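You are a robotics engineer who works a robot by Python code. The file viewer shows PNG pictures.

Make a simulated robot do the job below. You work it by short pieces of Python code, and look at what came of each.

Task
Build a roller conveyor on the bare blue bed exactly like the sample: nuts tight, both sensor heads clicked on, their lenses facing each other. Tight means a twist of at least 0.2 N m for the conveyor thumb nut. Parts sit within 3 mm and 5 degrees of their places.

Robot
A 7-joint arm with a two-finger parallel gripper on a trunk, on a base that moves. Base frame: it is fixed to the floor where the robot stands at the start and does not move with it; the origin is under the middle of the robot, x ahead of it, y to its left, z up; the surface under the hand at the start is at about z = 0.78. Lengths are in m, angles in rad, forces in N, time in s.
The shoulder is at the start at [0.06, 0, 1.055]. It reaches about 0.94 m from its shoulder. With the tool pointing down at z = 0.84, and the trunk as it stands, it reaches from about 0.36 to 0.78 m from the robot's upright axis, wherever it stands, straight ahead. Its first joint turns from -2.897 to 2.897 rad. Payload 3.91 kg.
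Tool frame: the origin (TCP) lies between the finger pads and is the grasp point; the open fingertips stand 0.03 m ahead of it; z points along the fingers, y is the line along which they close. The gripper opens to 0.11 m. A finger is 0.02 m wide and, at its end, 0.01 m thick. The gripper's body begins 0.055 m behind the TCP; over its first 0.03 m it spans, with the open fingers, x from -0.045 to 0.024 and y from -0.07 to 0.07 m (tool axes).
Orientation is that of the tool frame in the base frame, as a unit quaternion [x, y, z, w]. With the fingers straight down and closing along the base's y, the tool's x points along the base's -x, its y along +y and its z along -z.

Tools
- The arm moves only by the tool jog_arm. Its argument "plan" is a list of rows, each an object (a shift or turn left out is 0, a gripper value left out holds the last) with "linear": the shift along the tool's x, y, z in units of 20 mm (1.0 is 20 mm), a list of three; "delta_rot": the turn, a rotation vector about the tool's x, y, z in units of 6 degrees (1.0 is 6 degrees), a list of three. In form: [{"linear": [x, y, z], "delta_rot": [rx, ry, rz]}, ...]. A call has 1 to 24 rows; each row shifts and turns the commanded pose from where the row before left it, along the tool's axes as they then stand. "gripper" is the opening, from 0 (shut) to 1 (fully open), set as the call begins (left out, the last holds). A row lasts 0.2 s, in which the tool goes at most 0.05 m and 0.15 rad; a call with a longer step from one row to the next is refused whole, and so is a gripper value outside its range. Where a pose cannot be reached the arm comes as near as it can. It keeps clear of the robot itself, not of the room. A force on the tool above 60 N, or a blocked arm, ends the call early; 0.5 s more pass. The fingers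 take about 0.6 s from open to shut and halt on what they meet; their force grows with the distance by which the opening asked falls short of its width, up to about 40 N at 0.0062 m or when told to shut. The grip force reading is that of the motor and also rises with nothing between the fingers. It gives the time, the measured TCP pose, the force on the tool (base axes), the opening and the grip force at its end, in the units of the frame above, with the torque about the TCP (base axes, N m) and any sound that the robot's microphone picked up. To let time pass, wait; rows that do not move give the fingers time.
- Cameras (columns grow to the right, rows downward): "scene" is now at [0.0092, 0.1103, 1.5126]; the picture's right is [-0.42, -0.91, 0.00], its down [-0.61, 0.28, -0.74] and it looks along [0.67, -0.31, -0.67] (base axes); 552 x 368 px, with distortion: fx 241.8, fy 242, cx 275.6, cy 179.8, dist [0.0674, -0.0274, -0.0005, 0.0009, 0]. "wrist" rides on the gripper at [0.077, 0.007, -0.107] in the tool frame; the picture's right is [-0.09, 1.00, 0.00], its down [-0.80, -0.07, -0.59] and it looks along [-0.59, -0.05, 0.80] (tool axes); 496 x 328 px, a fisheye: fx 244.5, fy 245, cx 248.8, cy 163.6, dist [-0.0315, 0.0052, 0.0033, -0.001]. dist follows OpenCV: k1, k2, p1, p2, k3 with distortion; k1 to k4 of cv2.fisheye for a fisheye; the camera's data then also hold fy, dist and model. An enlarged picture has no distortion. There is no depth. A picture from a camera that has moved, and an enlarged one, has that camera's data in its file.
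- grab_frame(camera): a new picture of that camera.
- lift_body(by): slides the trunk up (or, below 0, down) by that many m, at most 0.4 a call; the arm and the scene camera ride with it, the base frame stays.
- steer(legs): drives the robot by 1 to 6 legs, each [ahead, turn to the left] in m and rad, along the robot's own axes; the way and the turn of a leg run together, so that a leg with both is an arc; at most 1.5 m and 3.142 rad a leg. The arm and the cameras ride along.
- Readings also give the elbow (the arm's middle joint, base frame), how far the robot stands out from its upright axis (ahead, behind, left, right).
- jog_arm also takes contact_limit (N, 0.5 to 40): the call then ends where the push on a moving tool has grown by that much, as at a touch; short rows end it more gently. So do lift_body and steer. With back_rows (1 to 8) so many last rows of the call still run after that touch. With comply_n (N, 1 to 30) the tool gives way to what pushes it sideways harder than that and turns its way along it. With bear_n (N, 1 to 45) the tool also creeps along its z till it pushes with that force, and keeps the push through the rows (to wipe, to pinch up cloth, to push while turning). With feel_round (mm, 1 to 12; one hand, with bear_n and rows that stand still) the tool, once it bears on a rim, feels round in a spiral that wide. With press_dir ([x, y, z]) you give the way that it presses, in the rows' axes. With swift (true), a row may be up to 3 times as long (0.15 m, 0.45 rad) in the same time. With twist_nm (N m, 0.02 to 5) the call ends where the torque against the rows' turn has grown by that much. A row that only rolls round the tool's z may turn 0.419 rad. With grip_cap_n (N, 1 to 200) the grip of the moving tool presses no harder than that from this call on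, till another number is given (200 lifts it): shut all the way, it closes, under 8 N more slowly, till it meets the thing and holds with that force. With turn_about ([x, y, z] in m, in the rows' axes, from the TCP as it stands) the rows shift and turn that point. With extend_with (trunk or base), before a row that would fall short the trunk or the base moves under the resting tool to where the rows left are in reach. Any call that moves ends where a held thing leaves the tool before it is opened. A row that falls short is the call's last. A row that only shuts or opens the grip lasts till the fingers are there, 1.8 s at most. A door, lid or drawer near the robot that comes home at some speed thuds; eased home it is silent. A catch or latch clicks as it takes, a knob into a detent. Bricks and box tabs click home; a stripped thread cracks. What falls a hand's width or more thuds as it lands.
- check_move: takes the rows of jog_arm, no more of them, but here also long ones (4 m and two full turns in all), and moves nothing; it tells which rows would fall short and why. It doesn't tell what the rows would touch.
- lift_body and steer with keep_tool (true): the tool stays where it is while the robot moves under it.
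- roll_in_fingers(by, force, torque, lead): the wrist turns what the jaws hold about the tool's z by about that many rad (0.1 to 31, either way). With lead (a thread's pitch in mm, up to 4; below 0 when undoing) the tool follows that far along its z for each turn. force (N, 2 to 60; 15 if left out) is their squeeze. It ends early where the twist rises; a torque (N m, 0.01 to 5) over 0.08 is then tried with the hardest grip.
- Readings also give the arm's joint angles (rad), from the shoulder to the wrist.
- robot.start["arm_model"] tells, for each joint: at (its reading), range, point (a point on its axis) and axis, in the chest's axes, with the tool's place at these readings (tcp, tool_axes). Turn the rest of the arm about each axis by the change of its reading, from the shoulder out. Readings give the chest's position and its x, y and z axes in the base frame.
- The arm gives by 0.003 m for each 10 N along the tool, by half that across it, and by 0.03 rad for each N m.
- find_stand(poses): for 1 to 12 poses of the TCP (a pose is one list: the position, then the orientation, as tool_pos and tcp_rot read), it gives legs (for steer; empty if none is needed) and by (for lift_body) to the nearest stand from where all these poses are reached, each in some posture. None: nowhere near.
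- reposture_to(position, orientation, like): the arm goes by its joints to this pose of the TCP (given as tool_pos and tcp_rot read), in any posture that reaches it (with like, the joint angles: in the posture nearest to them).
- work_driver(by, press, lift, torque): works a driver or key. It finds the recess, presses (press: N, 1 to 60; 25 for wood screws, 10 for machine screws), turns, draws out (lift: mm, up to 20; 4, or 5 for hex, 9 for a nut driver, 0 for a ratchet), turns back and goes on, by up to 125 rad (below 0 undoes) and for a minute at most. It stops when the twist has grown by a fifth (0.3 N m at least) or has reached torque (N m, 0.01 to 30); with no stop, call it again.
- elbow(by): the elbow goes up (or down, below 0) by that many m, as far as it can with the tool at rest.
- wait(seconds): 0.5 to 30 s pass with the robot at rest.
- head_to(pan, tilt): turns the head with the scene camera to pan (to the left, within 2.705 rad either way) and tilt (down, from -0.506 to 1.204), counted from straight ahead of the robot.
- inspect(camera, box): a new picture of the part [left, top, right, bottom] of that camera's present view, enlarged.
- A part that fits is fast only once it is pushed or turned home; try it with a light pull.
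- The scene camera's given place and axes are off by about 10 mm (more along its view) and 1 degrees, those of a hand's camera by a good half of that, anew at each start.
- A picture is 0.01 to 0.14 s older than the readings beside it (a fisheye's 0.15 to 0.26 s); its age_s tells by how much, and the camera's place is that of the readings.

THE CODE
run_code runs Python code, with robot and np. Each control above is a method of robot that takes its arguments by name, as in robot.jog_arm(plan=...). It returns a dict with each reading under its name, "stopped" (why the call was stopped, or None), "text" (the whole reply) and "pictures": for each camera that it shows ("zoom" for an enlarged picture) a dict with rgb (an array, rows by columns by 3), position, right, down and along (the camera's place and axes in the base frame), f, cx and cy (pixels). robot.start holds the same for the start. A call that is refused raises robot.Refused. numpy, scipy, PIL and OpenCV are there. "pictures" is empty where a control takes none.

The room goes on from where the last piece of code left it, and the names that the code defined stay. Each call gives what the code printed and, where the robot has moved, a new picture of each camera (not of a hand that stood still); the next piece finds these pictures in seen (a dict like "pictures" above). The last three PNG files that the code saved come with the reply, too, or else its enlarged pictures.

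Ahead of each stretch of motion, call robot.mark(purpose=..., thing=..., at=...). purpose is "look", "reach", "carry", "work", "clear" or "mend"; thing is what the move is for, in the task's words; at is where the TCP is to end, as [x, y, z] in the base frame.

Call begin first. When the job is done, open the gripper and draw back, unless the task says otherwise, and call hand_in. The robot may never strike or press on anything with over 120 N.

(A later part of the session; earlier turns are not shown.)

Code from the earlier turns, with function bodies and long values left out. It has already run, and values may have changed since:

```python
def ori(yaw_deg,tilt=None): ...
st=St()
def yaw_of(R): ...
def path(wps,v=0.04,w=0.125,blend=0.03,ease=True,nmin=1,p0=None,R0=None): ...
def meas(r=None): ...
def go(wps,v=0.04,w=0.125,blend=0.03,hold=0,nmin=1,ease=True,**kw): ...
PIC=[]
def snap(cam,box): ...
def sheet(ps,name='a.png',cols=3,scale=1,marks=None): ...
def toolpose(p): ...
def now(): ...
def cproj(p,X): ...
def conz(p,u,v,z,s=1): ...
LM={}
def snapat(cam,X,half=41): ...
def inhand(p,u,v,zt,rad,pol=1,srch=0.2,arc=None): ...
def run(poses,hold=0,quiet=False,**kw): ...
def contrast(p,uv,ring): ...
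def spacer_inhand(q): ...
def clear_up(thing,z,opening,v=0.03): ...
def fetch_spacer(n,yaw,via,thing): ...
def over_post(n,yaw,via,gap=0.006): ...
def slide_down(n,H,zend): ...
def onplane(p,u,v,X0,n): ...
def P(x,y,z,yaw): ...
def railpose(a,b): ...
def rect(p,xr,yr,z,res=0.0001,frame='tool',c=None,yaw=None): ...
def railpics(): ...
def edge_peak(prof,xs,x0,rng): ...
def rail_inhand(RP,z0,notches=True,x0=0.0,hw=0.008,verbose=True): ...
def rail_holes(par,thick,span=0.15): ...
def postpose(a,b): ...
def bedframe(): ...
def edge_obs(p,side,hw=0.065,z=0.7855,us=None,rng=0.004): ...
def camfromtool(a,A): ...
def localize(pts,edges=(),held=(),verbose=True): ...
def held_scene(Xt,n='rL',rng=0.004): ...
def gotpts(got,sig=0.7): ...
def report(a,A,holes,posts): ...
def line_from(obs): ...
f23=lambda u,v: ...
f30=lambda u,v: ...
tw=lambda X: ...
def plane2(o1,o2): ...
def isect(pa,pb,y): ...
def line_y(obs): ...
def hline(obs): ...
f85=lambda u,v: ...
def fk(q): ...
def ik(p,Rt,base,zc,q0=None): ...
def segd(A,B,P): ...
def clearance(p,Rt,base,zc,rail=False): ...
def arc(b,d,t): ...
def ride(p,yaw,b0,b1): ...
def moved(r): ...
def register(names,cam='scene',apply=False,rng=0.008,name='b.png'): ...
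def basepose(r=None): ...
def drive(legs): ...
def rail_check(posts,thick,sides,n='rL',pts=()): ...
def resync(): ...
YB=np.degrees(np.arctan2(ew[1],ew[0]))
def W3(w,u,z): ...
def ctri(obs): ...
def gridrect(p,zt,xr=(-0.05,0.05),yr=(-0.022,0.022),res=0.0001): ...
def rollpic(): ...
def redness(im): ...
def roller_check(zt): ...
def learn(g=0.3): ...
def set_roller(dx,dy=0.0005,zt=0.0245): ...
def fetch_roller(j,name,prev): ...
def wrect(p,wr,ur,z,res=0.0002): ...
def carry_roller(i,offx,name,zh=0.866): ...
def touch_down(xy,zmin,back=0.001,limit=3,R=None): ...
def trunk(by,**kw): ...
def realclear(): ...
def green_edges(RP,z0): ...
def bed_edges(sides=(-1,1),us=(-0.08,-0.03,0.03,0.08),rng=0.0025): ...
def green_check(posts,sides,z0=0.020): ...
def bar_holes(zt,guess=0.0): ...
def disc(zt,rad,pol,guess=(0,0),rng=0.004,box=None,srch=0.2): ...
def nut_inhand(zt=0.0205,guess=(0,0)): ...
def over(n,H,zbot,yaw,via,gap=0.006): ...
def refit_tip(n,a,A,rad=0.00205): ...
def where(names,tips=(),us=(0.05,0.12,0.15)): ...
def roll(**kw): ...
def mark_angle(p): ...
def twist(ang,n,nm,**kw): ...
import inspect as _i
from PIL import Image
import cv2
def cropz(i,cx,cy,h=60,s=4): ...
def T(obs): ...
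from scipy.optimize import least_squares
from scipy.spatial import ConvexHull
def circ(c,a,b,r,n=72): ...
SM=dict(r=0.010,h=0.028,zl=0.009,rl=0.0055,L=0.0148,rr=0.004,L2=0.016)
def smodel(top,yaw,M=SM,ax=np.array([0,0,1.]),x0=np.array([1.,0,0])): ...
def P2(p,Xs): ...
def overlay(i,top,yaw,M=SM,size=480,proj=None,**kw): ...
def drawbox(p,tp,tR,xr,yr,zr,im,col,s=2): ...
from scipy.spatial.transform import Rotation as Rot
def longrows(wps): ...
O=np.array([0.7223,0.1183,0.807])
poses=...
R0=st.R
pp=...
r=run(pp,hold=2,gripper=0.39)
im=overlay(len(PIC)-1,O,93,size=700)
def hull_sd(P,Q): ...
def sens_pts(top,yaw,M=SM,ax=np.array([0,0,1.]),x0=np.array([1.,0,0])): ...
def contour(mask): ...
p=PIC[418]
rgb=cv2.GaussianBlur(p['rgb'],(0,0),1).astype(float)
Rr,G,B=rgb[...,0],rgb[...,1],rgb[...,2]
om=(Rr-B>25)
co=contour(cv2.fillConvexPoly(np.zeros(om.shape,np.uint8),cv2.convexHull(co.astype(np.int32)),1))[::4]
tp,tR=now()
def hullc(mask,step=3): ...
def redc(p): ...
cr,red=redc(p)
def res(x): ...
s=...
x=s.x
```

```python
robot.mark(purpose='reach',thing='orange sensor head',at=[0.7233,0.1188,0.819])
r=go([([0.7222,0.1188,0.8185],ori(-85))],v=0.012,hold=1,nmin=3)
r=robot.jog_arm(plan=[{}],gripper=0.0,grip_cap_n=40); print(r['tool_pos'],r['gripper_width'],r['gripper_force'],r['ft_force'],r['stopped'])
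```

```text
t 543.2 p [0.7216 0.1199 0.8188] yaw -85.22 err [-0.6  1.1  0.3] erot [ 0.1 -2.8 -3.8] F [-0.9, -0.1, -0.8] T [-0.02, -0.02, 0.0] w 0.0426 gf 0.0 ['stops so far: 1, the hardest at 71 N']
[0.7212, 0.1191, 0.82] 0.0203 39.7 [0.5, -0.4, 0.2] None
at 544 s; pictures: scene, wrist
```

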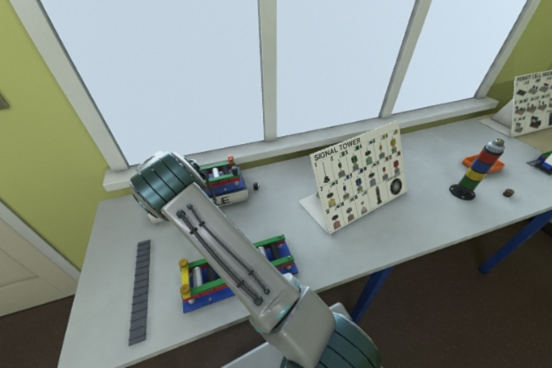

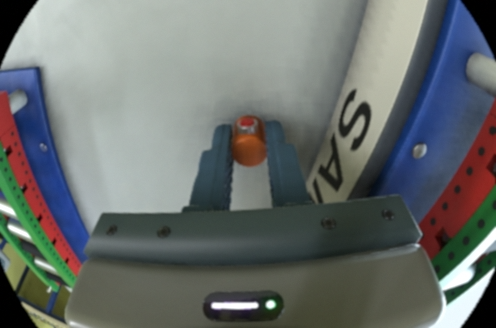

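```python
def fit_inhand(p,co,cr,zb,x0=(0,0,0),tilt=False,lens0=0):
    tp,tR=p['tp'],p['tR']
    if not isinstance(tR,Rot): tR=Rot.from_matrix(tR) if np.shape(tR)==(3,3) else Rot.from_quat(tR)
    def mk(x):
        ax=tR.apply(np.array([x[3],x[4],-1.])); ax/=np.linalg.norm(ax)
        bot=tp+tR.apply([x[0],x[1],zb]); top=bot+ax*SM['h']
        x0_=tR.apply([1,0,0]); x0_-=ax*(x0_@ax); x0_/=np.linalg.norm(x0_)
        return top,ax,x0_
    def res(x):
        top,ax,x0_=mk(x); b,rd=sens_pts(top,x[2],SM,ax,x0_)
        return np.r_[hull_sd(P2(p,b),co),hull_sd(P2(p,rd),cr),x[3:5]*(100 if tilt else 1e5)]
    s=least_squares(res,[0,0,lens0,0,0],x_scale=[1e-3,1e-3,1,0.01,0.01],loss='soft_l1')
    top,ax,x0_=mk(s.x)
    return s.x,np.sqrt(np.mean(s.fun**2)),(top,ax,x0_)
def orangec(p):
    rgb=cv2.GaussianBlur(p['rgb'],(0,0),1).astype(float); om=(rgb[...,0]-rgb[...,2]>20)
    return hullc(cv2.morphologyEx(om.astype(np.uint8),cv2.MORPH_CLOSE,np.ones((5,5))),4)
tp,tR=now()
p=snapat('wrist',tp+tR.apply([0,0,0.022]),half=41); i=len(PIC)-1
ZB=0.041
for tl in (False,True):
    x,e,(top,ax,x0_)=fit_inhand(p,orangec(p),redc(p)[0],ZB,tilt=tl); print(np.round(x,4),e)
Image.fromarray(overlay(i,top,x[2],size=700,ax=ax,x0=x0_)).save('a.png')
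print(type(p['tR']))
```

```text
[-0.0012 -0.0004 -0.3297 -0.     -0.    ] 1.7694839734516892
[-0.001  -0.0003 -0.5166 -0.0089 -0.008 ] 1.6456614339401088
<class 'scipy.spatial.transform._rotation.Rotation'>
at 544 s; pictures: a.png
```

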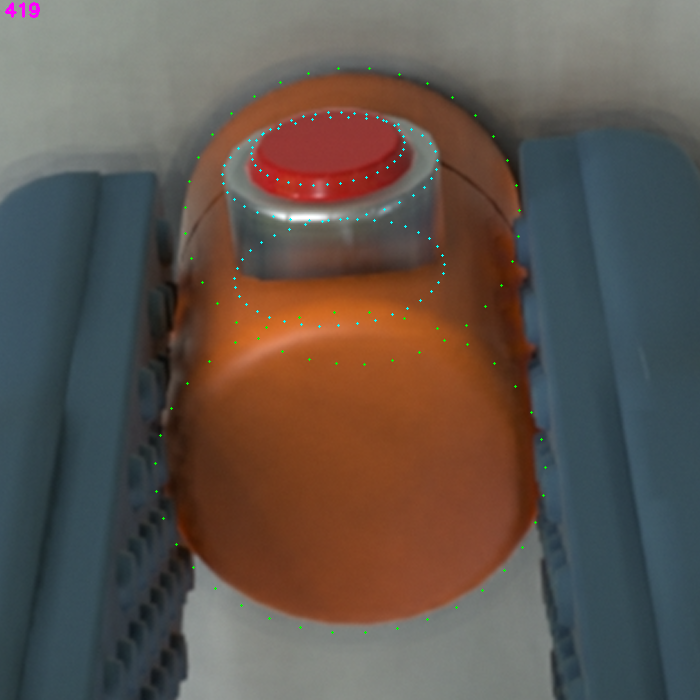

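```python
H=np.array([-0.001,-0.0003,0.041])
Rf=ori(-10.0); tgt=LM['RF']+[0,0,0.006]-Rf.apply(H); print(tgt)
robot.mark(purpose='carry',thing='orange sensor head',at=[float(tgt[0]),float(tgt[1]),0.881])
poses=path([([0.720,0.1188,0.865],ori(-85)),([0.665,0.075,0.915],ori(-72)),(tgt+[0.012,0.012,0.020],ori(-11)),(tgt,Rf)],v=0.032,blend=0.03)
print(len(poses))
r=run(poses,hold=2)
```

```text
[ 0.4718 -0.1276  0.8978]
15
t 547.5 p [ 0.4677 -0.1264  0.899 ] yaw -10.44 err [-4.1  1.2  1.2] erot [-0.2 -2.  -7.7] F [0.1, 0.3, -0.7] T [0.02, 0.02, 0.02] w 0.0202 gf 39.8 ['mean force: [0.21, -0.09, -0.09]', 'stops so far: 1, the hardest at 71 N']
at 548 s; pictures: scene, wrist
```

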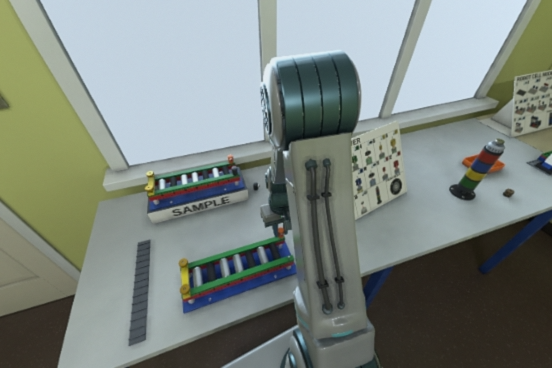

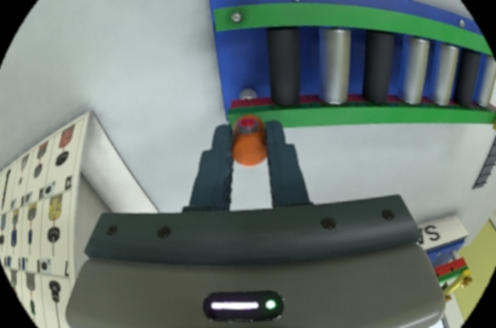

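```python
tp,tR=now()
pa=snapat('wrist',tp+tR.apply([0,0,0.022]),half=41); ia=len(PIC)-1
pb=snap('wrist',[195,0,325,130])
pc=snapat('wrist',LM['RN'],half=25)
pd_=snapat('scene',LM['RF'],half=25)
pe=snapat('wrist',LM['scrLN'],half=25)
pf=snapat('wrist',LM['RF']+[0,0,-0.01],half=60)
def marked(p,pts,s=1):
    im=p['rgb'].copy()
    for X in pts:
        u,v=cproj(p,X)[:2]; cv2.drawMarker(im,(int(round(u)),int(round(v))),(255,0,255),cv2.MARKER_CROSS,12,1)
    return im
pts=[LM[k] for k in('RF','RN','scrRN','scrRF','scrLN')]+[tp+tR.apply(H)]
ims=[marked(q,pts) for q in(pa,pb,pc,pd_,pe,pf)]
ims=[cv2.copyMakeBorder(m,0,500-m.shape[0],0,556-m.shape[1],cv2.BORDER_CONSTANT) for m in ims]
Image.fromarray(np.vstack([np.hstack(ims[:3]),np.hstack(ims[3:])])).save('a.png')
x,e,_=fit_inhand(pa,orangec(pa),redc(pa)[0],ZB,tilt=True); print(np.round(x,4),e)
import dis
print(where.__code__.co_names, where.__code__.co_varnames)
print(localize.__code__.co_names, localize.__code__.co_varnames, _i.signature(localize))
```

```text
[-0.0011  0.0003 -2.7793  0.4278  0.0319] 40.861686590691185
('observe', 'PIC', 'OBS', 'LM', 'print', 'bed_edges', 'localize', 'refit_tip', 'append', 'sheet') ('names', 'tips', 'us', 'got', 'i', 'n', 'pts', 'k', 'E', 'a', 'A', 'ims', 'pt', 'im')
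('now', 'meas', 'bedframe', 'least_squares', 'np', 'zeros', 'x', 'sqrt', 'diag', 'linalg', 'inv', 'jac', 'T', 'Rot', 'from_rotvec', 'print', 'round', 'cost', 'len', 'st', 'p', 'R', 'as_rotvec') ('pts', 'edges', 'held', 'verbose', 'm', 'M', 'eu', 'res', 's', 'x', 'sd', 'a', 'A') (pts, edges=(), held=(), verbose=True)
at 548 s; pictures: a.png
```

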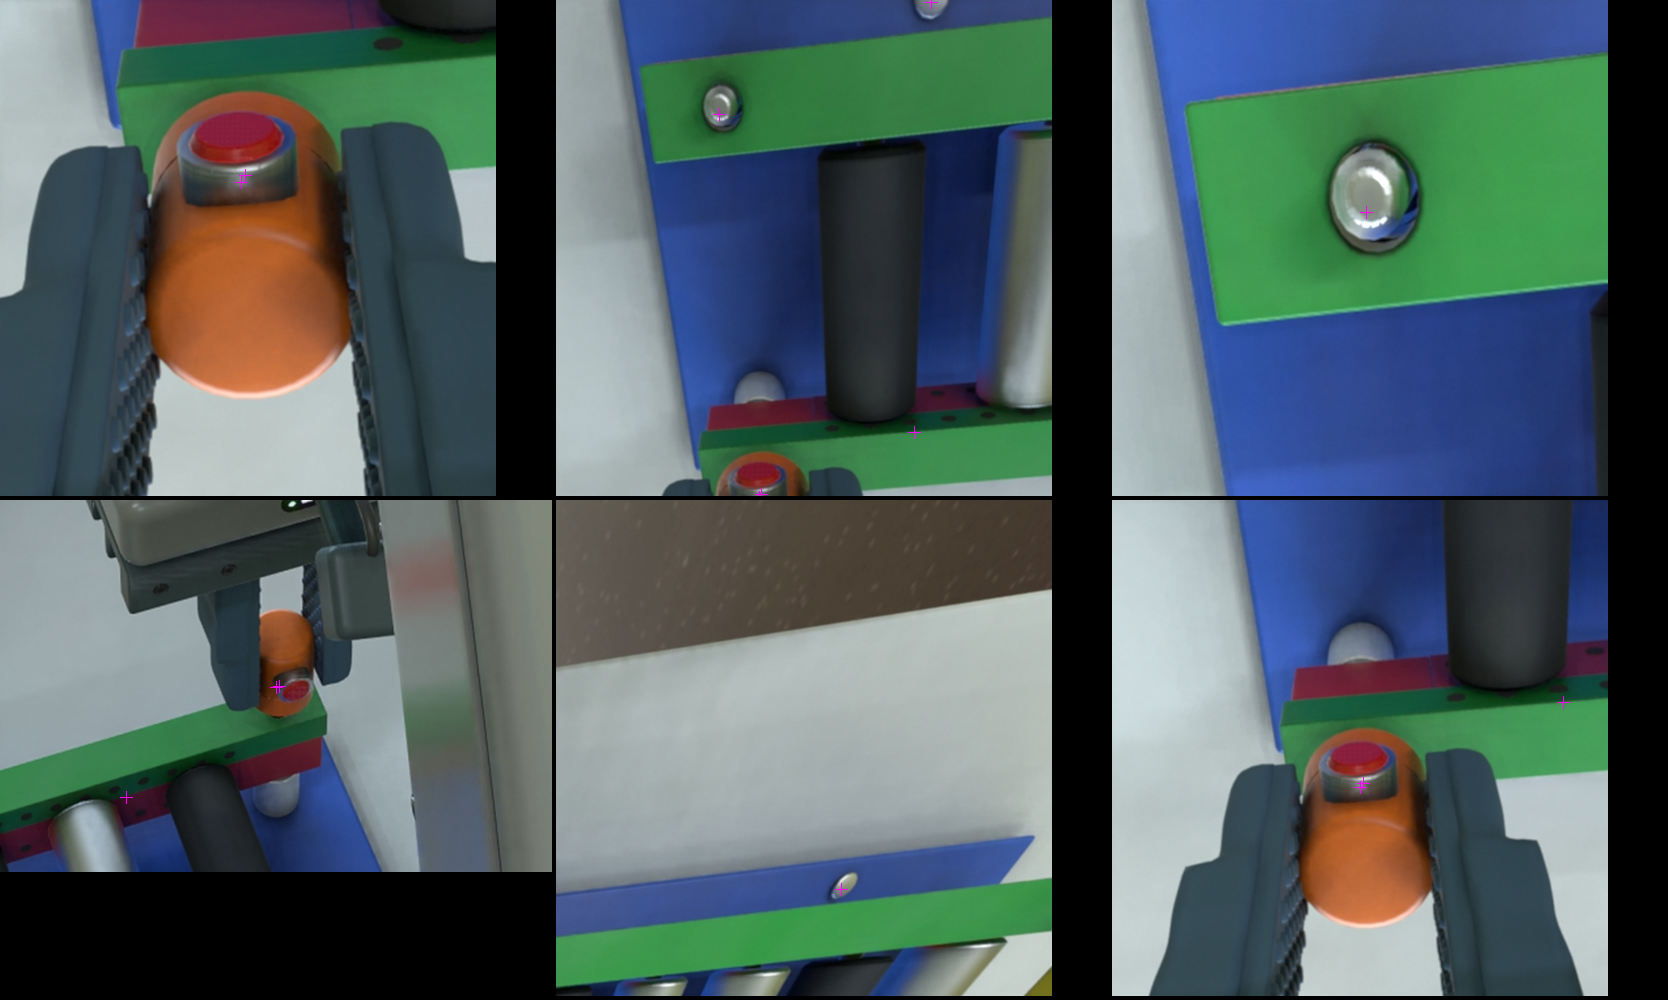

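```python
def roi_mask(p,top,yaw,ax,x0_,grow=14,which=0):
    b=sens_pts(top,yaw,SM,ax,x0_)
    pts_=P2(p,np.vstack(b) if which==0 else b[1]).astype(np.int32)
    m=cv2.fillConvexPoly(np.zeros(p['rgb'].shape[:2],np.uint8),cv2.convexHull(pts_),1)
    return cv2.dilate(m,cv2.getStructuringElement(cv2.MORPH_ELLIPSE,(2*grow+1,2*grow+1)))>0
def masked(p,m):
    q=dict(p); im=p['rgb'].copy(); im[~m]=128; q['rgb']=im; return q
ax=tR.apply([0,0,-1.]); x0_=tR.apply([1.,0,0]); top=tp+tR.apply(H)+ax*SM['h']
co=orangec(masked(pa,roi_mask(pa,top,0,ax,x0_))); cr=redc(masked(pa,roi_mask(pa,top,0,ax,x0_,which=1)))[0]
x,e,(top,ax,x0_)=fit_inhand(pa,co,cr,ZB,tilt=True); print('inhand',np.round(x,4),e)
X=conz(pc,258,194,0.8508); print('RN seen',X,'diff mm',(X-LM['RN'])*1e3, 'wu',(tw(X)-tw(LM['RN']))*1e3)
X2=conz(pe,289,384,LM['scrLN'][2]); print('scrLN diff',(tw(X2)-tw(LM['scrLN']))*1e3)
X2=conz(pb,374.5,1,LM['scrRN'][2]); print('scrRN diff',(tw(X2)-tw(LM['scrRN']))*1e3)
print('RF',tw(LM['RF'])*1e3,'RN',tw(LM['RN'])*1e3,'sensor bottom',tw(tp+tR.apply(H))*1e3)
for nm,q,u,v in [('far rail inner top corner',pa,120,86),('far rail inner edge',pa,490,55),('far outer edge',pa,490,167),('far rail end',pa,123,140),('near rail outer corner',pc,76,104),('near inner corner',pc,110,324),('near hole',pc,262,198),('near outer edge',pc,490,54),('near inner edge',pc,490,283)]:
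    print(nm,np.round(tw(conz(q,u,v,0.840))*1e3,1))
Image.fromarray(overlay(ia,top,x[2],size=600,ax=ax,x0=x0_)).save('a.png')
```

```text
inhand [-0.0003  0.0004 -0.8333 -0.0073  0.0011] 2.3374505994107
RN seen [ 0.393  -0.1132  0.8508] diff mm [-1.0473  0.7026  0.009 ] wu [-1.  1.  0.]
scrLN diff [-2.  1.  0.]
scrRN diff [0. 0. 0.]
RF [488. -42. 851.] RN [408. -42. 851.] sensor bottom [483. -41. 859.]
far rail inner top corner [479. -56. 840.]
far rail inner edge [479.  -9. 840.]
far outer edge [495.  -9. 840.]
far rail end [486. -57. 840.]
near rail outer corner [400. -56. 840.]
near inner corner [415. -56. 840.]
near hole [408. -41. 840.]
near outer edge [400. -22. 840.]
near inner edge [415. -22. 840.]
at 548 s; pictures: a.png
```

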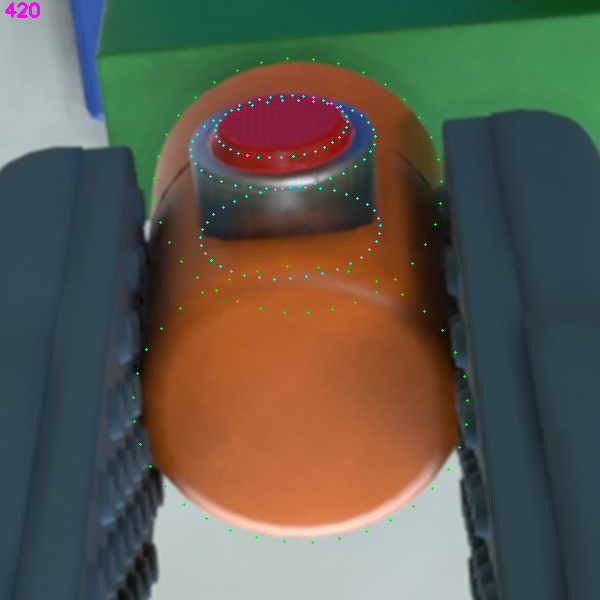

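```python
yb=np.radians(YB) if abs(YB)>1 else YB
EW=np.array([np.cos(yb),np.sin(yb),0]); EU=np.array([-np.sin(yb),np.cos(yb),0])
def twx(X): X=np.array(X); return np.array([X@EW,X@EU,X[2]])*1e3
print(YB, 'RN seen',twx(X),'LM',twx(LM['RN']),'RF',twx(LM['RF']))
print('scrLN',twx(conz(pe,289,384,LM['scrLN'][2]))-twx(LM['scrLN']))
for nm,q,u,v in [('far rail inner top corner',pa,120,86),('far rail inner edge',pa,490,55),('far outer edge',pa,490,167),('far rail end',pa,123,140),('near rail outer corner',pc,76,104),('near inner corner',pc,110,324),('near hole',pc,262,198),('near outer edge',pc,490,54),('near inner edge',pc,490,283)]:
    print(nm,np.round(twx(conz(q,u,v,0.840)),2))
H=np.array([x[0],x[1],ZB]); print('sensor bottom',twx(pa['tp']+pa['tR'].apply(H)), 'lens yaw',np.degrees(np.arctan2(*(np.cos(np.radians(x[2]))*x0_+np.sin(np.radians(x[2]))*np.cross(ax,x0_))[[1,0]])))
a_=cv2.resize(PIC[419]['rgb'],(700,700)); b_=cv2.resize(pa['rgb'],(700,700))
print(PIC[419]['cx'],PIC[419]['cy'],PIC[419]['f'],pa['cx'],pa['cy'],pa['f'])
Image.fromarray(np.hstack([a_,b_])).save('a.png')
```

```text
-10.295966729070619 RN seen [406.8675 -41.1233 850.8   ] LM [408.0236 -41.6274 850.791 ] RF [488.0503 -41.5467 850.8244]
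scrLN [-1.6866  0.5189  0.    ]
far rail inner top corner [478.89 -56.05 840.  ]
far rail inner edge [478.99  -9.33 840.  ]
far outer edge [494.84  -9.15 840.  ]
far rail end [486.46 -56.75 840.  ]
near rail outer corner [399.7  -55.95 840.  ]
near inner corner [415.46 -55.96 840.  ]
near hole [407.52 -41.34 840.  ]
near outer edge [399.56 -21.51 840.  ]
near inner edge [415.46 -22.14 840.  ]
sensor bottom [483.1616 -40.3382 858.0008] lens yaw 168.72558949528315
243.5 377.5 1427.8 243.5 377.5 1427.8
at 548 s; pictures: a.png
```

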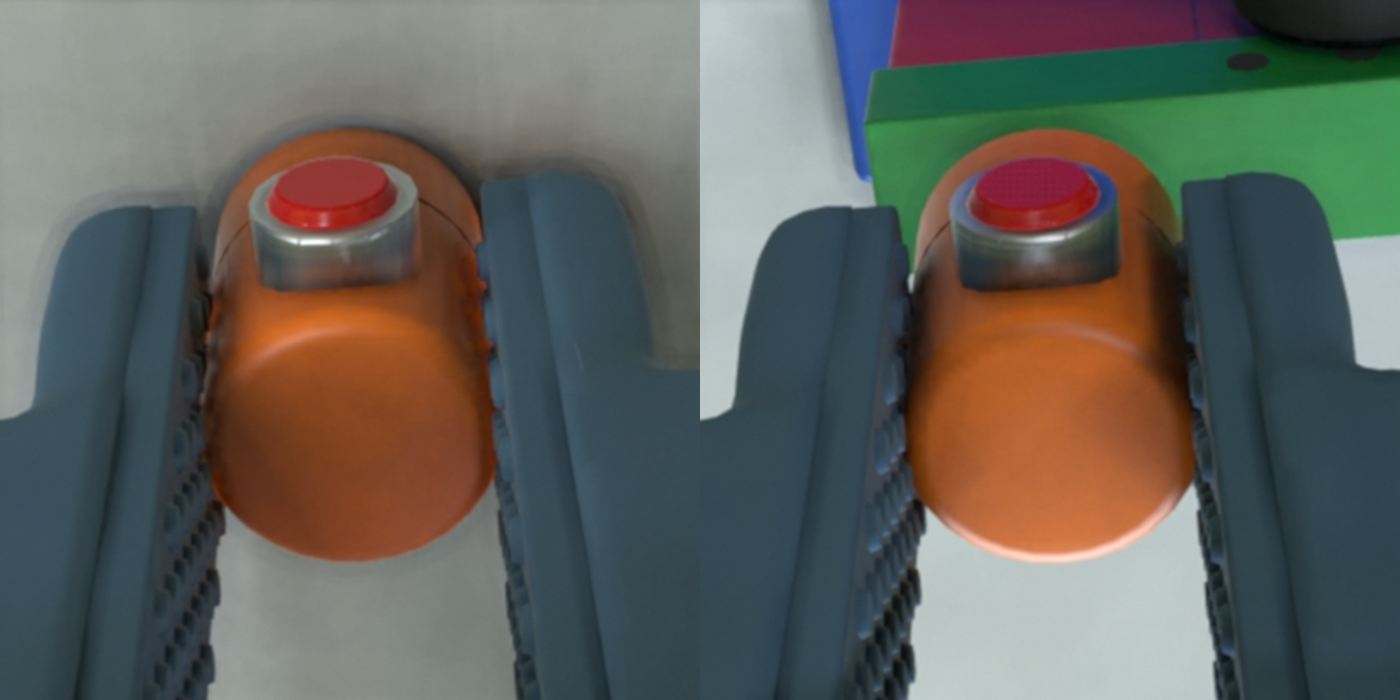

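```python
for q in (PIC[418],PIC[419],pa,pb,pc):
    print(q['tp'],q['tR'].inv().apply(q['position']-q['tp']), cproj(q,q['tp']+q['tR'].apply([0,0,0.041])))
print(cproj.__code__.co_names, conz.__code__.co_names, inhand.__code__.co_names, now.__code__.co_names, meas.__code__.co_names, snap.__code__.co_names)
print(meas())
```

```text
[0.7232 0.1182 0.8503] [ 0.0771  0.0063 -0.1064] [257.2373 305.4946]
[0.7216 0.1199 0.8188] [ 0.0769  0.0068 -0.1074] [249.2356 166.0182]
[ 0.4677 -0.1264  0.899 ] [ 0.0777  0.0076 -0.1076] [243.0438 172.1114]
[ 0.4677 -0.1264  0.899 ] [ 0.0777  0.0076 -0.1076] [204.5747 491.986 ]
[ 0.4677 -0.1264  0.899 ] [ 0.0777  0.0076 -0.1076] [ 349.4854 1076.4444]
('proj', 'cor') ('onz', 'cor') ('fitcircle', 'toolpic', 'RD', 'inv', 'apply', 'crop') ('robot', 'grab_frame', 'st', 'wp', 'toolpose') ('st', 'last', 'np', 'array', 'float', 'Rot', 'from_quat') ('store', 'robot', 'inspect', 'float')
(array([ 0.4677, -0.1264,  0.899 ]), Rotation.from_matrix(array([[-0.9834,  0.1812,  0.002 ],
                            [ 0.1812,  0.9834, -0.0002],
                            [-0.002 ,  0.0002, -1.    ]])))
at 548 s; pictures: none, as the robot has not moved
```

```python
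def fit_inhand2(p,H,zb,colour='o',lens0=0):
    q=dict(p); q['tp'],q['tR']=toolpose(p)
    tp,tR=q['tp'],q['tR']
    ax=tR.apply([0,0,-1.]); x0_=tR.apply([1.,0,0]); top=tp+tR.apply(H)+ax*SM['h']
    co=(orangec if colour=='o' else blackc)(masked(q,roi_mask(q,top,lens0,ax,x0_))); cr=redc(masked(q,roi_mask(q,top,lens0,ax,x0_,which=1)))[0]
    return fit_inhand(q,co,cr,zb,tilt=True,lens0=lens0)
x,e,_=fit_inhand2(pa,H,ZB); print(np.round(x,4),e)
x_,e_,_=fit_inhand2(PIC[419],H,ZB); print(np.round(x_,4),e_)
H=np.array([x[0],x[1],ZB])
r=go([(st.p+EW*0.0024-EU*0.0004+[0,0,-0.003],ori(-9.3))],v=0.003,hold=2,nmin=2)
def check_far():
    tp,tR=now()
    pc=snapat('wrist',LM['RN'],half=25); pa=snapat('wrist',tp+tR.apply([0,0,0.022]),half=41)
    return pa,pc
pa,pc=check_far()
sheet([pa,pc],'a.png',cols=2)
print(twx(toolpose(pa)[0]+toolpose(pa)[1].apply(H)))
```

```text
[-0.0009 -0.     -0.8241 -0.0033  0.0004] 2.3437697146784924
[-0.0008  0.     -0.5031 -0.0058 -0.0082] 1.4634646459454699
t 548.4 p [ 0.4715 -0.1294  0.8969] yaw -9.40 err [-2.6 -0.9  2.1] erot [ 0.   0.  -1.8] F [0.3, 0.0, -0.8] T [0.02, -0.01, 0.04] w 0.0202 gf 40.0 ['mean force: [-0.13, -0.15, 0.01]', 'stops so far: 1, the hardest at 71 N']
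[487.0673 -41.0694 855.2122]
at 548 s; pictures: scene, wrist, a.png
```

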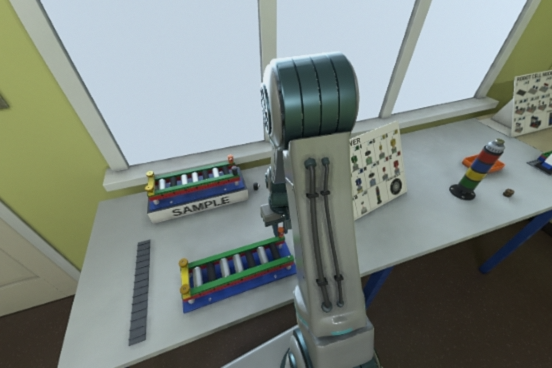

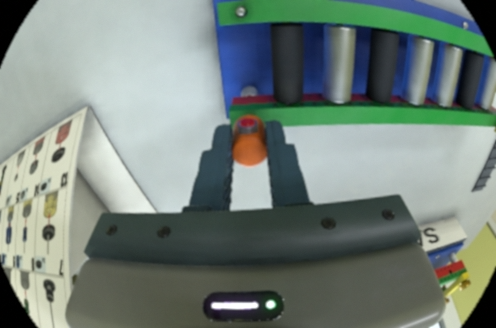

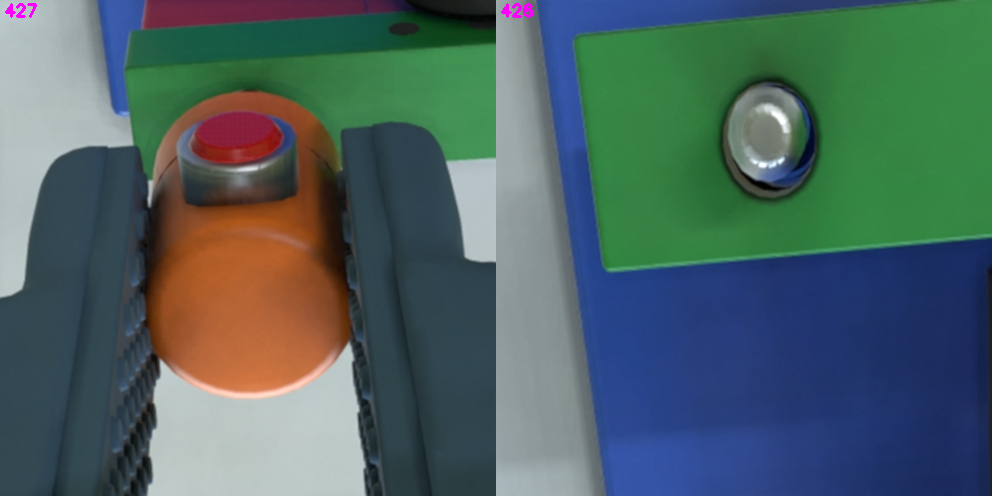

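```python
print('RN',twx(conz(pc,767-496,131,0.8508)))
print('near hole',twx(conz(pc,770.5-496,139,0.840)))
for nm,q,u,v in [('far rail inner top corner',pa,127,69),('far rail inner edge',pa,490,43),('far outer edge',pa,490,159),('far rail end',pa,131,140),('hole front',pa,247,89)]:
    print(nm,np.round(twx(conz(q,u,v,0.840)),2))
tp,tR=toolpose(pa); print(twx(tp+tR.apply(H)), yaw_of(tR))
```

```text
RN [407.3054 -40.0866 850.8   ]
near hole [407.9339 -40.138  840.    ]
far rail inner top corner [479.56 -55.27 840.  ]
far rail inner edge [479.54 -10.68 840.  ]
far outer edge [495.46 -10.23 840.  ]
far rail end [489.25 -55.95 840.  ]
hole front [483.35 -40.7  840.  ]
[487.0673 -41.0694 855.2122] -9.477751052404198
at 548 s; pictures: none, as the robot has not moved
```

```python
robot.mark(purpose='work',thing='orange sensor head',at=[0.4717,-0.1290,0.881])
r=trunk(-0.0155,contact_limit=6)
print(r['text'][:900])
```

```text
t 550.1 p [ 0.4721 -0.1283  0.8815] yaw -9.40 err [-0.4  0.1 -0.3] erot [-0.4 -0.3  0.4] F [0.2, -0.3, -2.0] T [0.01, 0.0, -0.01] w 0.0202 gf 39.9 ['heard: snap', 'stops so far: 1, the hardest at 71 N', 'stopped: the force on the tool changed by as much as was asked; the commanded pose is now the measured one']
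[0.0526, -0.0023, 1.0487] [ 0.4728 -0.1286  0.882 ]
time_s: 550.1
tool_pos: [0.4721, -0.1283, 0.8815]
tcp_rot: [0.082, 0.997, 0.0, 0.0]
ft_force: [0.2, -0.3, -2.0]
torque: [0.01, 0.0, -0.01]
gripper_width: 0.0202
gripper_force: 39.9
joint angles: [0.148, 0.412, -0.113, 2.26, 0.099, 0.473, -0.251]
elbow: [0.2918, -0.0543, 1.3829]
trunk travel left (down, up): [-0.495, 0.115]
robot x, y, heading: [0.0551, -0.0073, -0.076]
stands out: [0.484, 0.256, 0.258, 0.258]
chest position: [0.0526, -0.0023, 1.0487]
chest axes: [[0.9972, -0.0749, -0.0001], [0.0749, 0.9972, 0.0], [0.0001, 0.0, 1.0]]
head pan, tilt: [-0.435, 0.74]
heard: snap
stops so far: 1, the hardest at 71 N
stopped: the force on the tool changed by as much as was asked; the commanded pose is now the measured one
at 550 s; pictures: scene, wrist
```

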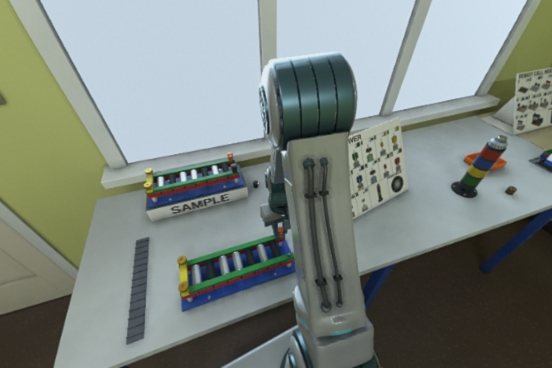

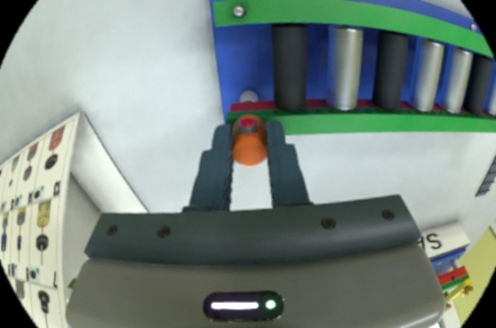

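```python
z0=st.p.copy()
r=run([(z0+[0,0,-0.0015],st.R),(z0+[0,0,-0.003],st.R)],hold=2)
r=run([(z0+[0,0,-0.001],st.R),(z0+[0,0,0.0007],st.R)],hold=3)
```

```text
t 551.0 p [ 0.4721 -0.1283  0.8815] yaw -9.40 err [-0.4  0.1  2.7] erot [ 1.5 -2.5  0.4] F [1.2, 2.3, 7.4] T [0.01, 0.07, 0.0] w 0.0202 gf 39.7 ['mean force: [0.78, 2.5, 8.28]', 'stops so far: 1, the hardest at 71 N']
t 552.1 p [ 0.4721 -0.1283  0.8815] yaw -9.40 err [-0.4  0.1 -1. ] erot [-0.4 -0.3  0.4] F [-0.5, -0.1, 0.4] T [0.02, -0.01, -0.01] w 0.0202 gf 40.1 ['mean force: [-0.13, 0.58, 0.27]', 'stops so far: 1, the hardest at 71 N']
at 552 s; pictures: scene, wrist
```

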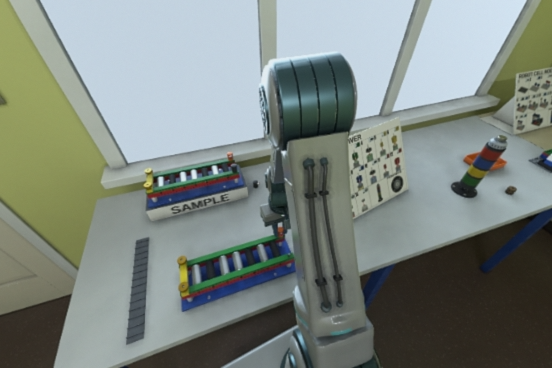

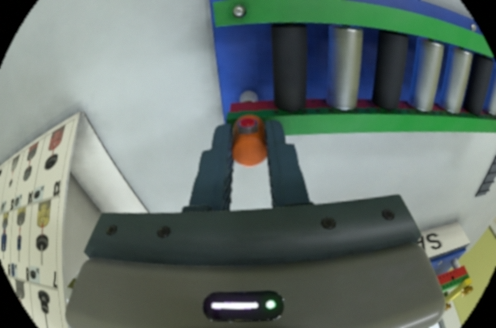

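```python
r=run([(z0+[0,0,0.0022],st.R)],hold=3)
tp,tR=now(); pa=snapat('wrist',tp+tR.apply([0,0,0.022]),half=41)
x,e,(top,ax,x0_)=fit_inhand2(pa,H,ZB); print(np.round(x,4),e,'bottom',twx(top-ax*SM['h']),'lens yaw',np.degrees(np.arctan2(*(np.cos(np.radians(x[2]))*x0_+np.sin(np.radians(x[2]))*np.cross(ax,x0_))[[1,0]])))
pd_=snapat('scene',LM['RF'],half=20)
sheet([pa,pd_],'a.png',cols=2)
```

```text
t 553.0 p [ 0.472  -0.1283  0.8815] yaw -9.29 err [-0.5  0.1 -2.5] erot [-0.7 -4.3  2.4] F [2.5, 1.0, -6.2] T [-0.02, -0.04, 0.06] w 0.0202 gf 40.1 ['mean force: [2.99, 0.24, -6.38]', 'stops so far: 1, the hardest at 71 N']
[-0.0009 -0.     -0.9107 -0.0034  0.0003] 2.4240128049966625 bottom [488.5284 -41.4273 841.9536] lens yaw 169.84651511537336
at 553 s; pictures: scene, wrist, a.png
```

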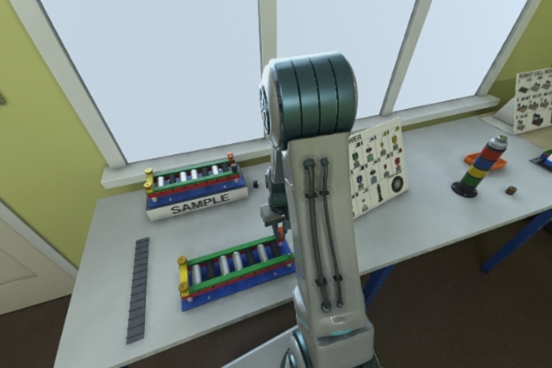

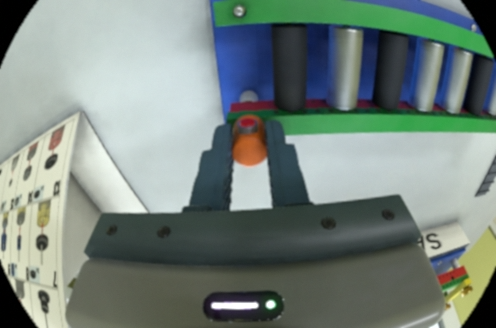

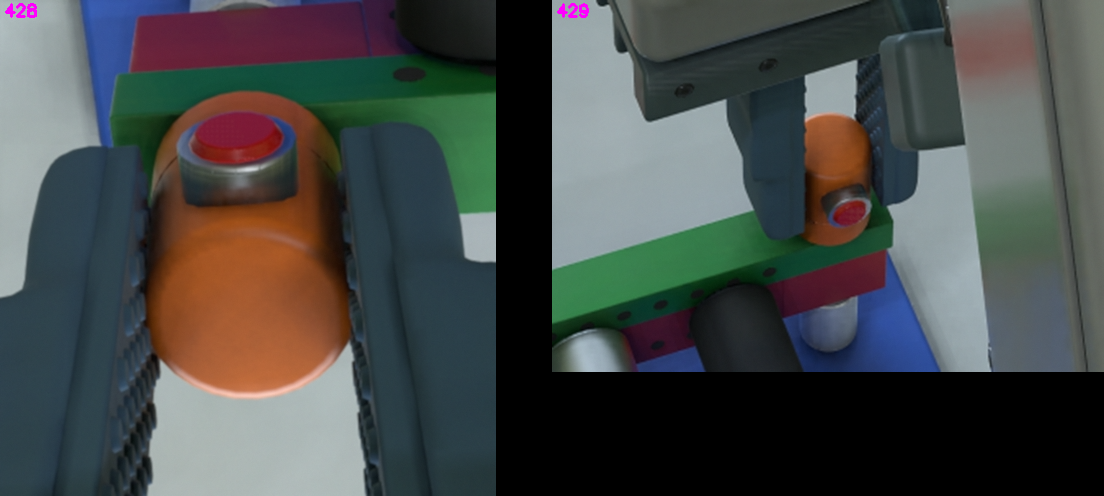

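```python
def boxpts(w,u,z,st_=0.004):
    g=np.meshgrid(*[np.linspace(a,b,max(2,int((b-a)/st_)+1)) for a,b in(w,u,z)],indexing='ij'); P=np.stack(g,-1).reshape(-1,3)
    return P[:,:1]*EW+P[:,1:2]*EU+P[:,2:]*np.array([0,0,1.])
def cylpts(c,r,z0,z1): return np.vstack([circ(np.array([c[0],c[1],z]),np.array([1.,0,0]),np.array([0,1.,0]),r,24) for z in np.linspace(z0,z1,8)])
OB=dict(stand=boxpts((0.745,0.90),(0.003,0.08),(0.779,0.838),0.006),sbed=boxpts((0.752,0.89),(0.012,0.08),(0.838,0.846),0.006),railN=boxpts((0.773,0.791),(0.023,0.10),(0.865,0.899)),railF=boxpts((0.853,0.872),(0.023,0.10),(0.865,0.899)),
 sN=cylpts((0.7761,-0.1025),0.011,0.899,0.928),sF=cylpts((0.856,-0.1175),0.011,0.899,0.928),orange=cylpts(LM['RF'],0.011,0.84,0.87),
 card=np.array([[0.43,-0.308,0.779]])+np.linspace(0,1,60)[:,None]*np.array([[0.155,0.004,0.263]]))
def gclear(p,R,op=0.042,held=False):
    B=[((-0.045,0.024),(-0.065,0.065),(-0.12,-0.055)),((-0.012,0.012),(op/2,op/2+0.022),(-0.055,0.03)),((-0.012,0.012),(-op/2-0.022,-op/2),(-0.055,0.03)),((0.06,0.11),(-0.015,0.03),(-0.14,-0.09))]
    if held: B.append(((-0.011,0.016),(-0.011,0.011),(0.01,0.042)))
    out={}
    for k,P in OB.items():
        Q=R.inv().apply(P-p); d=1
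        for b in B:
            lo=np.array([a[0] for a in b]); hi=np.array([a[1] for a in b])
            d=min(d,np.linalg.norm(np.maximum(0,np.maximum(lo-Q,Q-hi)),axis=1).min())
        out[k]=d
    return out
Bk=np.array([0.7741,-0.1833,0.807]); YP=62
wps=[(st.p+[0,0,0.034],st.R),([0.52,-0.135,0.925],ori(2)),([0.70,-0.185,0.905],ori(55)),([Bk[0]-0.004,Bk[1]-0.003,0.868],ori(YP)),([Bk[0]-0.001,Bk[1]-0.0005,0.849],ori(YP))]
poses=path(wps,v=0.036,blend=0.025)
for p_,R_ in poses+[(np.array([Bk[0],Bk[1],0.82]),ori(YP)),(np.array([Bk[0],Bk[1],0.82]),ori(57))]:
    c=gclear(p_,R_); k=min(c,key=c.get); print(np.round(p_,3),round(yaw_of(R_),1),k,round(c[k]*1e3),'card',round(c['card']*1e3))
```

```text
[ 0.472 -0.128  0.903] -9.4 orange 10 card 109
[ 0.491 -0.131  0.921] -5.0 orange 23 card 106
[ 0.519 -0.136  0.924] 2.0 orange 35 card 105
[ 0.543 -0.141  0.922] 8.9 orange 50 card 97
[ 0.567 -0.148  0.92 ] 15.8 orange 65 card 87
[ 0.59  -0.155  0.917] 22.7 card 81 card 81
[ 0.614 -0.161  0.915] 29.6 card 83 card 83
[ 0.637 -0.168  0.912] 36.6 card 60 card 60
[ 0.661 -0.174  0.909] 43.5 card 44 card 44
[ 0.684 -0.18   0.906] 50.4 card 48 card 48
[ 0.711 -0.185  0.899] 56.1 sN 55 card 60
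[ 0.742 -0.186  0.883] 59.1 sN 35 card 86
[ 0.77  -0.186  0.864] 62.0 sN 20 card 119
[ 0.773 -0.184  0.849] 62.0 railN 12 card 128
[ 0.774 -0.183  0.82 ] 62.0 railN 10 card 142
[ 0.774 -0.183  0.82 ] 57.0 railN 7 card 139
at 553 s; pictures: none, as the robot has not moved
```

```python
robot.mark(purpose='clear',thing='orange sensor head',at=[0.472,-0.128,0.917])
pre=[(st.p.copy(),st.R),(st.p.copy(),st.R),(st.p+[0,0,0.012],st.R)]
r=robot.jog_arm(plan=[{}],gripper=0.39); print(r['gripper_width'],r['ft_force'])
robot.mark(purpose='reach',thing='black sensor head',at=[0.7741,-0.1833,0.82])
pp=[(st.p+[0,0,0.010],st.R),(st.p+[0,0,0.026],st.R)]+poses[1:12]+[(np.array([0.763,-0.187,0.869]),ori(61.5)),(np.array([0.771,-0.185,0.857]),ori(YP)),poses[-1]]
r=run(pp,hold=2)
p1=snapat('wrist',Bk-[0,0,0.01],half=41); i1=len(PIC)-1
Image.fromarray(overlay(i1,Bk+[0,0,0.0016],-123,size=700)).save('a.png')
print(r['text'][:600])
```

```text
0.0434 [-0.3, -0.8, 0.2]
t 557.7 p [ 0.773  -0.1838  0.8478] yaw 62.10 err [-0.1  0.  -1.2] erot [-1.   1.7  1.8] F [1.0, -0.3, 0.5] T [-0.01, -0.02, -0.02] w 0.0434 gf 0.0 ['mean force: [0.03, 0.36, -0.06]', 'stops so far: 1, the hardest at 71 N']
time_s: 557.7
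tool_pos: [0.773, -0.1838, 0.8478]
tcp_rot: [-0.516, 0.857, 0.0, -0.001]
ft_force: [1.0, -0.3, 0.5]
mean force: [0.03, 0.36, -0.06]
torque: [-0.01, -0.02, -0.02]
gripper_width: 0.0434
gripper_force: 0.0
joint angles: [0.26, 1.115, 0.169, 0.949, -0.173, 1.091, -1.262]
elbow: [0.4516, -0.1189, 1.1836]
joints allow a turn about the tool's z of: [4.712, -1.92]
trunk travel left (down, up): [-0.494, 0.116]
robot x, y, heading: [0.0551, -0.0073, -0.076]
stands out: [0.793, 0.256, 0.258, 0.258]
chest position: [0.0525, -0.0023, 1.0488]
chest axes: [[0.9972, -0.0749, 0.0], [0.0749, 0.997
at 558 s; pictures: scene, wrist, a.png
```

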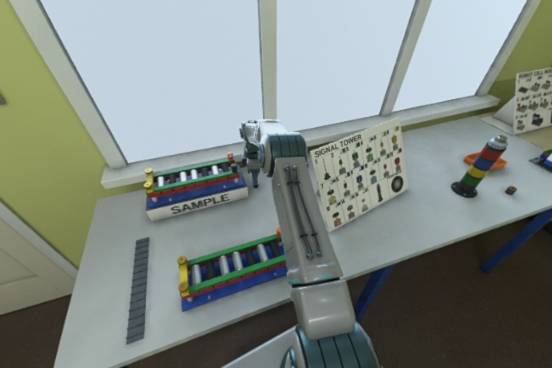

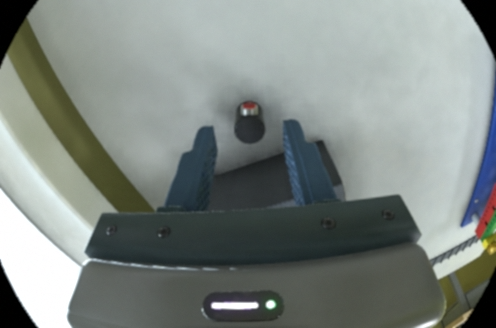

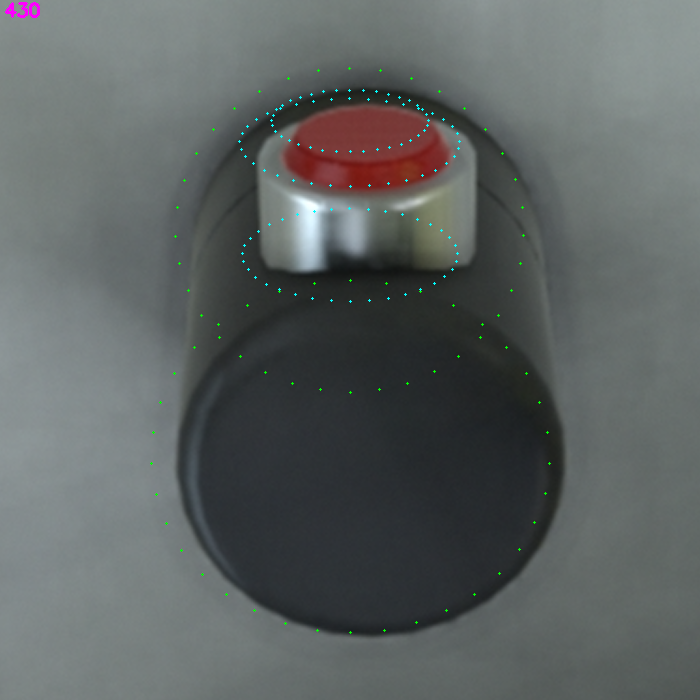

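```python
def edge_fit(p,mk,x0,xs,srch=12,its=3,redw=1.0,prior=None):
    g=cv2.GaussianBlur(p['rgb'].astype(np.float32),(0,0),1.0); lum=g.mean(2)
    from scipy.ndimage import map_coordinates
    x=np.array(x0,float)
    for it in range(its):
        top,yaw,ax,x0_=mk(x); b,rd=sens_pts(top,yaw,SM,ax,x0_)
        P=P2(p,b); h=ConvexHull(P); V=P[h.vertices]
        Q=[]
        for a_,b_ in zip(V,np.roll(V,-1,0)):
            L=np.linalg.norm(b_-a_); n=np.array([(b_-a_)[1],-(b_-a_)[0]])/L
            for t in np.arange(0.5/max(1,int(L/8)),1,1/max(1,int(L/8))):
                c=a_+(b_-a_)*t; s=np.arange(-srch,srch+0.1,0.5); pts=c+s[:,None]*n
                v=map_coordinates(lum,[pts[:,1],pts[:,0]],order=1,mode='nearest'); d=np.gradient(v)
                j=np.argmax(d)
                if d[j]>1.2 and 0<j<len(s)-1: Q.append(pts[j])
        Q=np.array(Q); cr=redc(masked(p,roi_mask(p,top,yaw,ax,x0_,grow=22,which=1)))[0]
        def res(y):
            top,yaw,ax,x0_=mk(y); b,rd=sens_pts(top,yaw,SM,ax,x0_)
            return np.r_[hull_sd(P2(p,b),Q),redw*hull_sd(P2(p,rd),cr),prior(y) if prior else []]
        s=least_squares(res,x,x_scale=xs,loss='cauchy'); x=s.x; srch=max(4,srch/2)
    return x,np.median(abs(s.fun)),len(Q)
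Z=np.array([0,0,1.]); X0=np.array([1.,0,0])
x,e,n=edge_fit(p1,lambda y:(np.array([y[0],y[1],0.779+SM['h']]),y[2],Z,X0),[0.7735,-0.1825,-123],[1e-3,1e-3,1],srch=16)
print(x,e,n); tp,tR=toolpose(p1); Bf=np.array([x[0],x[1],0.779+SM['h']]); print('in tool',tR.inv().apply(Bf-tp),tp)
ps=snapat('scene',np.array([0.78,-0.14,0.87]),half=32)
im=overlay(i1,Bf,x[2],size=600)
Image.fromarray(np.hstack([im,cv2.resize(ps['rgb'],(890,600))])).save('a.png')
```

```text
[   0.7738   -0.1818 -122.4853] 0.781443259116287 63
in tool [-0.002   0.0001  0.0393] [ 0.773  -0.1836  0.8479]
at 558 s; pictures: a.png
```

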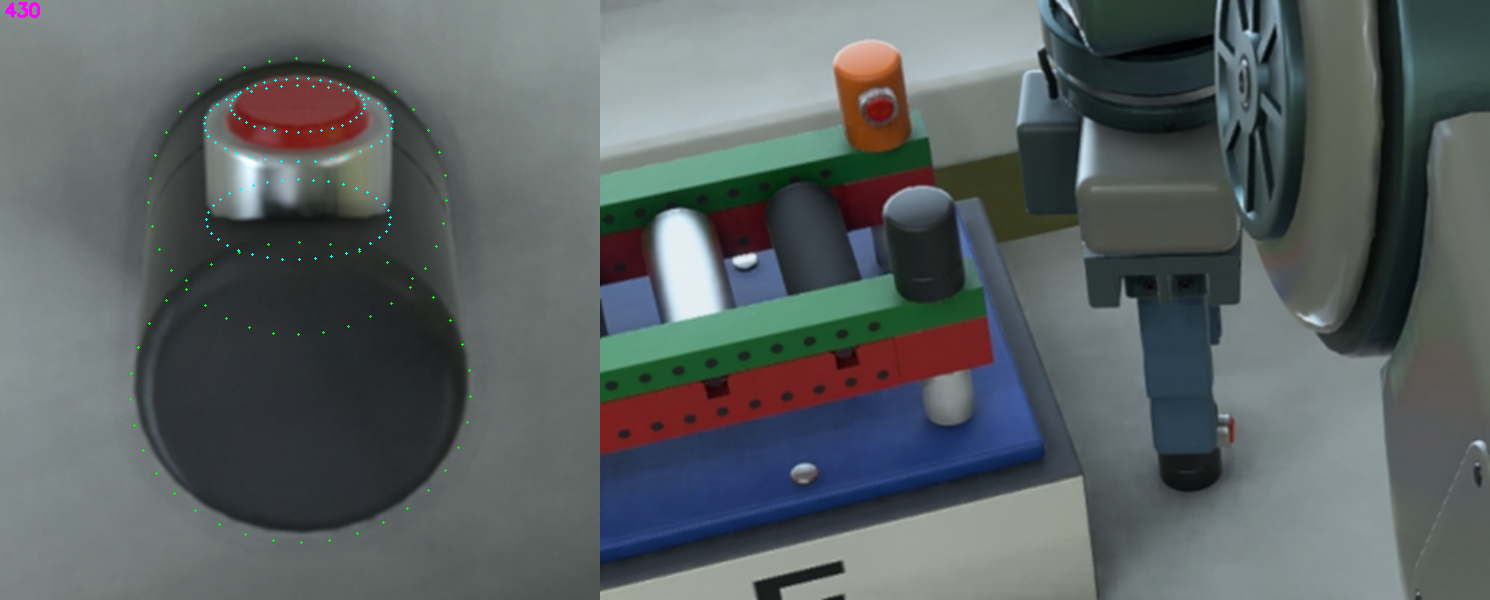

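```python
robot.mark(purpose='reach',thing='black sensor head',at=[0.7738,-0.1818,0.82])
r=go([([0.7736,-0.1823,0.8202],ori(57.5))],v=0.012,hold=1,nmin=3)
r=robot.jog_arm(plan=[{}],gripper=0.0,grip_cap_n=40); print(r['tool_pos'],r['gripper_width'],r['gripper_force'],r['ft_force'],r['stopped'])
def inhand_black(p,zb,x0=(0,0,0,0,0),srch=10):
    tp,tR=toolpose(p)
    def mk(x):
        ax=tR.apply(np.array([x[3],x[4],-1.])); ax/=np.linalg.norm(ax)
        bot=tp+tR.apply([x[0],x[1],zb]); x0_=tR.apply([1,0,0]); x0_-=ax*(x0_@ax); x0_/=np.linalg.norm(x0_)
        return bot+ax*SM['h'],x[2],ax,x0_
    x,e,n=edge_fit(p,mk,x0,[1e-3,1e-3,1,0.01,0.01],srch=srch,prior=lambda y:y[3:5]*200)
    return x,e,n,mk(x)
```

```text
t 559.0 p [ 0.7743 -0.1817  0.8221] yaw 57.64 err [0.7 0.6 1.9] erot [-1.8 -1.   2.5] F [-0.8, 0.3, 0.0] T [-0.05, 0.01, 0.04] w 0.0434 gf 0.0 ['stops so far: 1, the hardest at 71 N']
[0.7747, -0.1818, 0.8217] 0.0198 40.2 [0.4, 0.4, 0.1] None
at 560 s; pictures: scene, wrist
```

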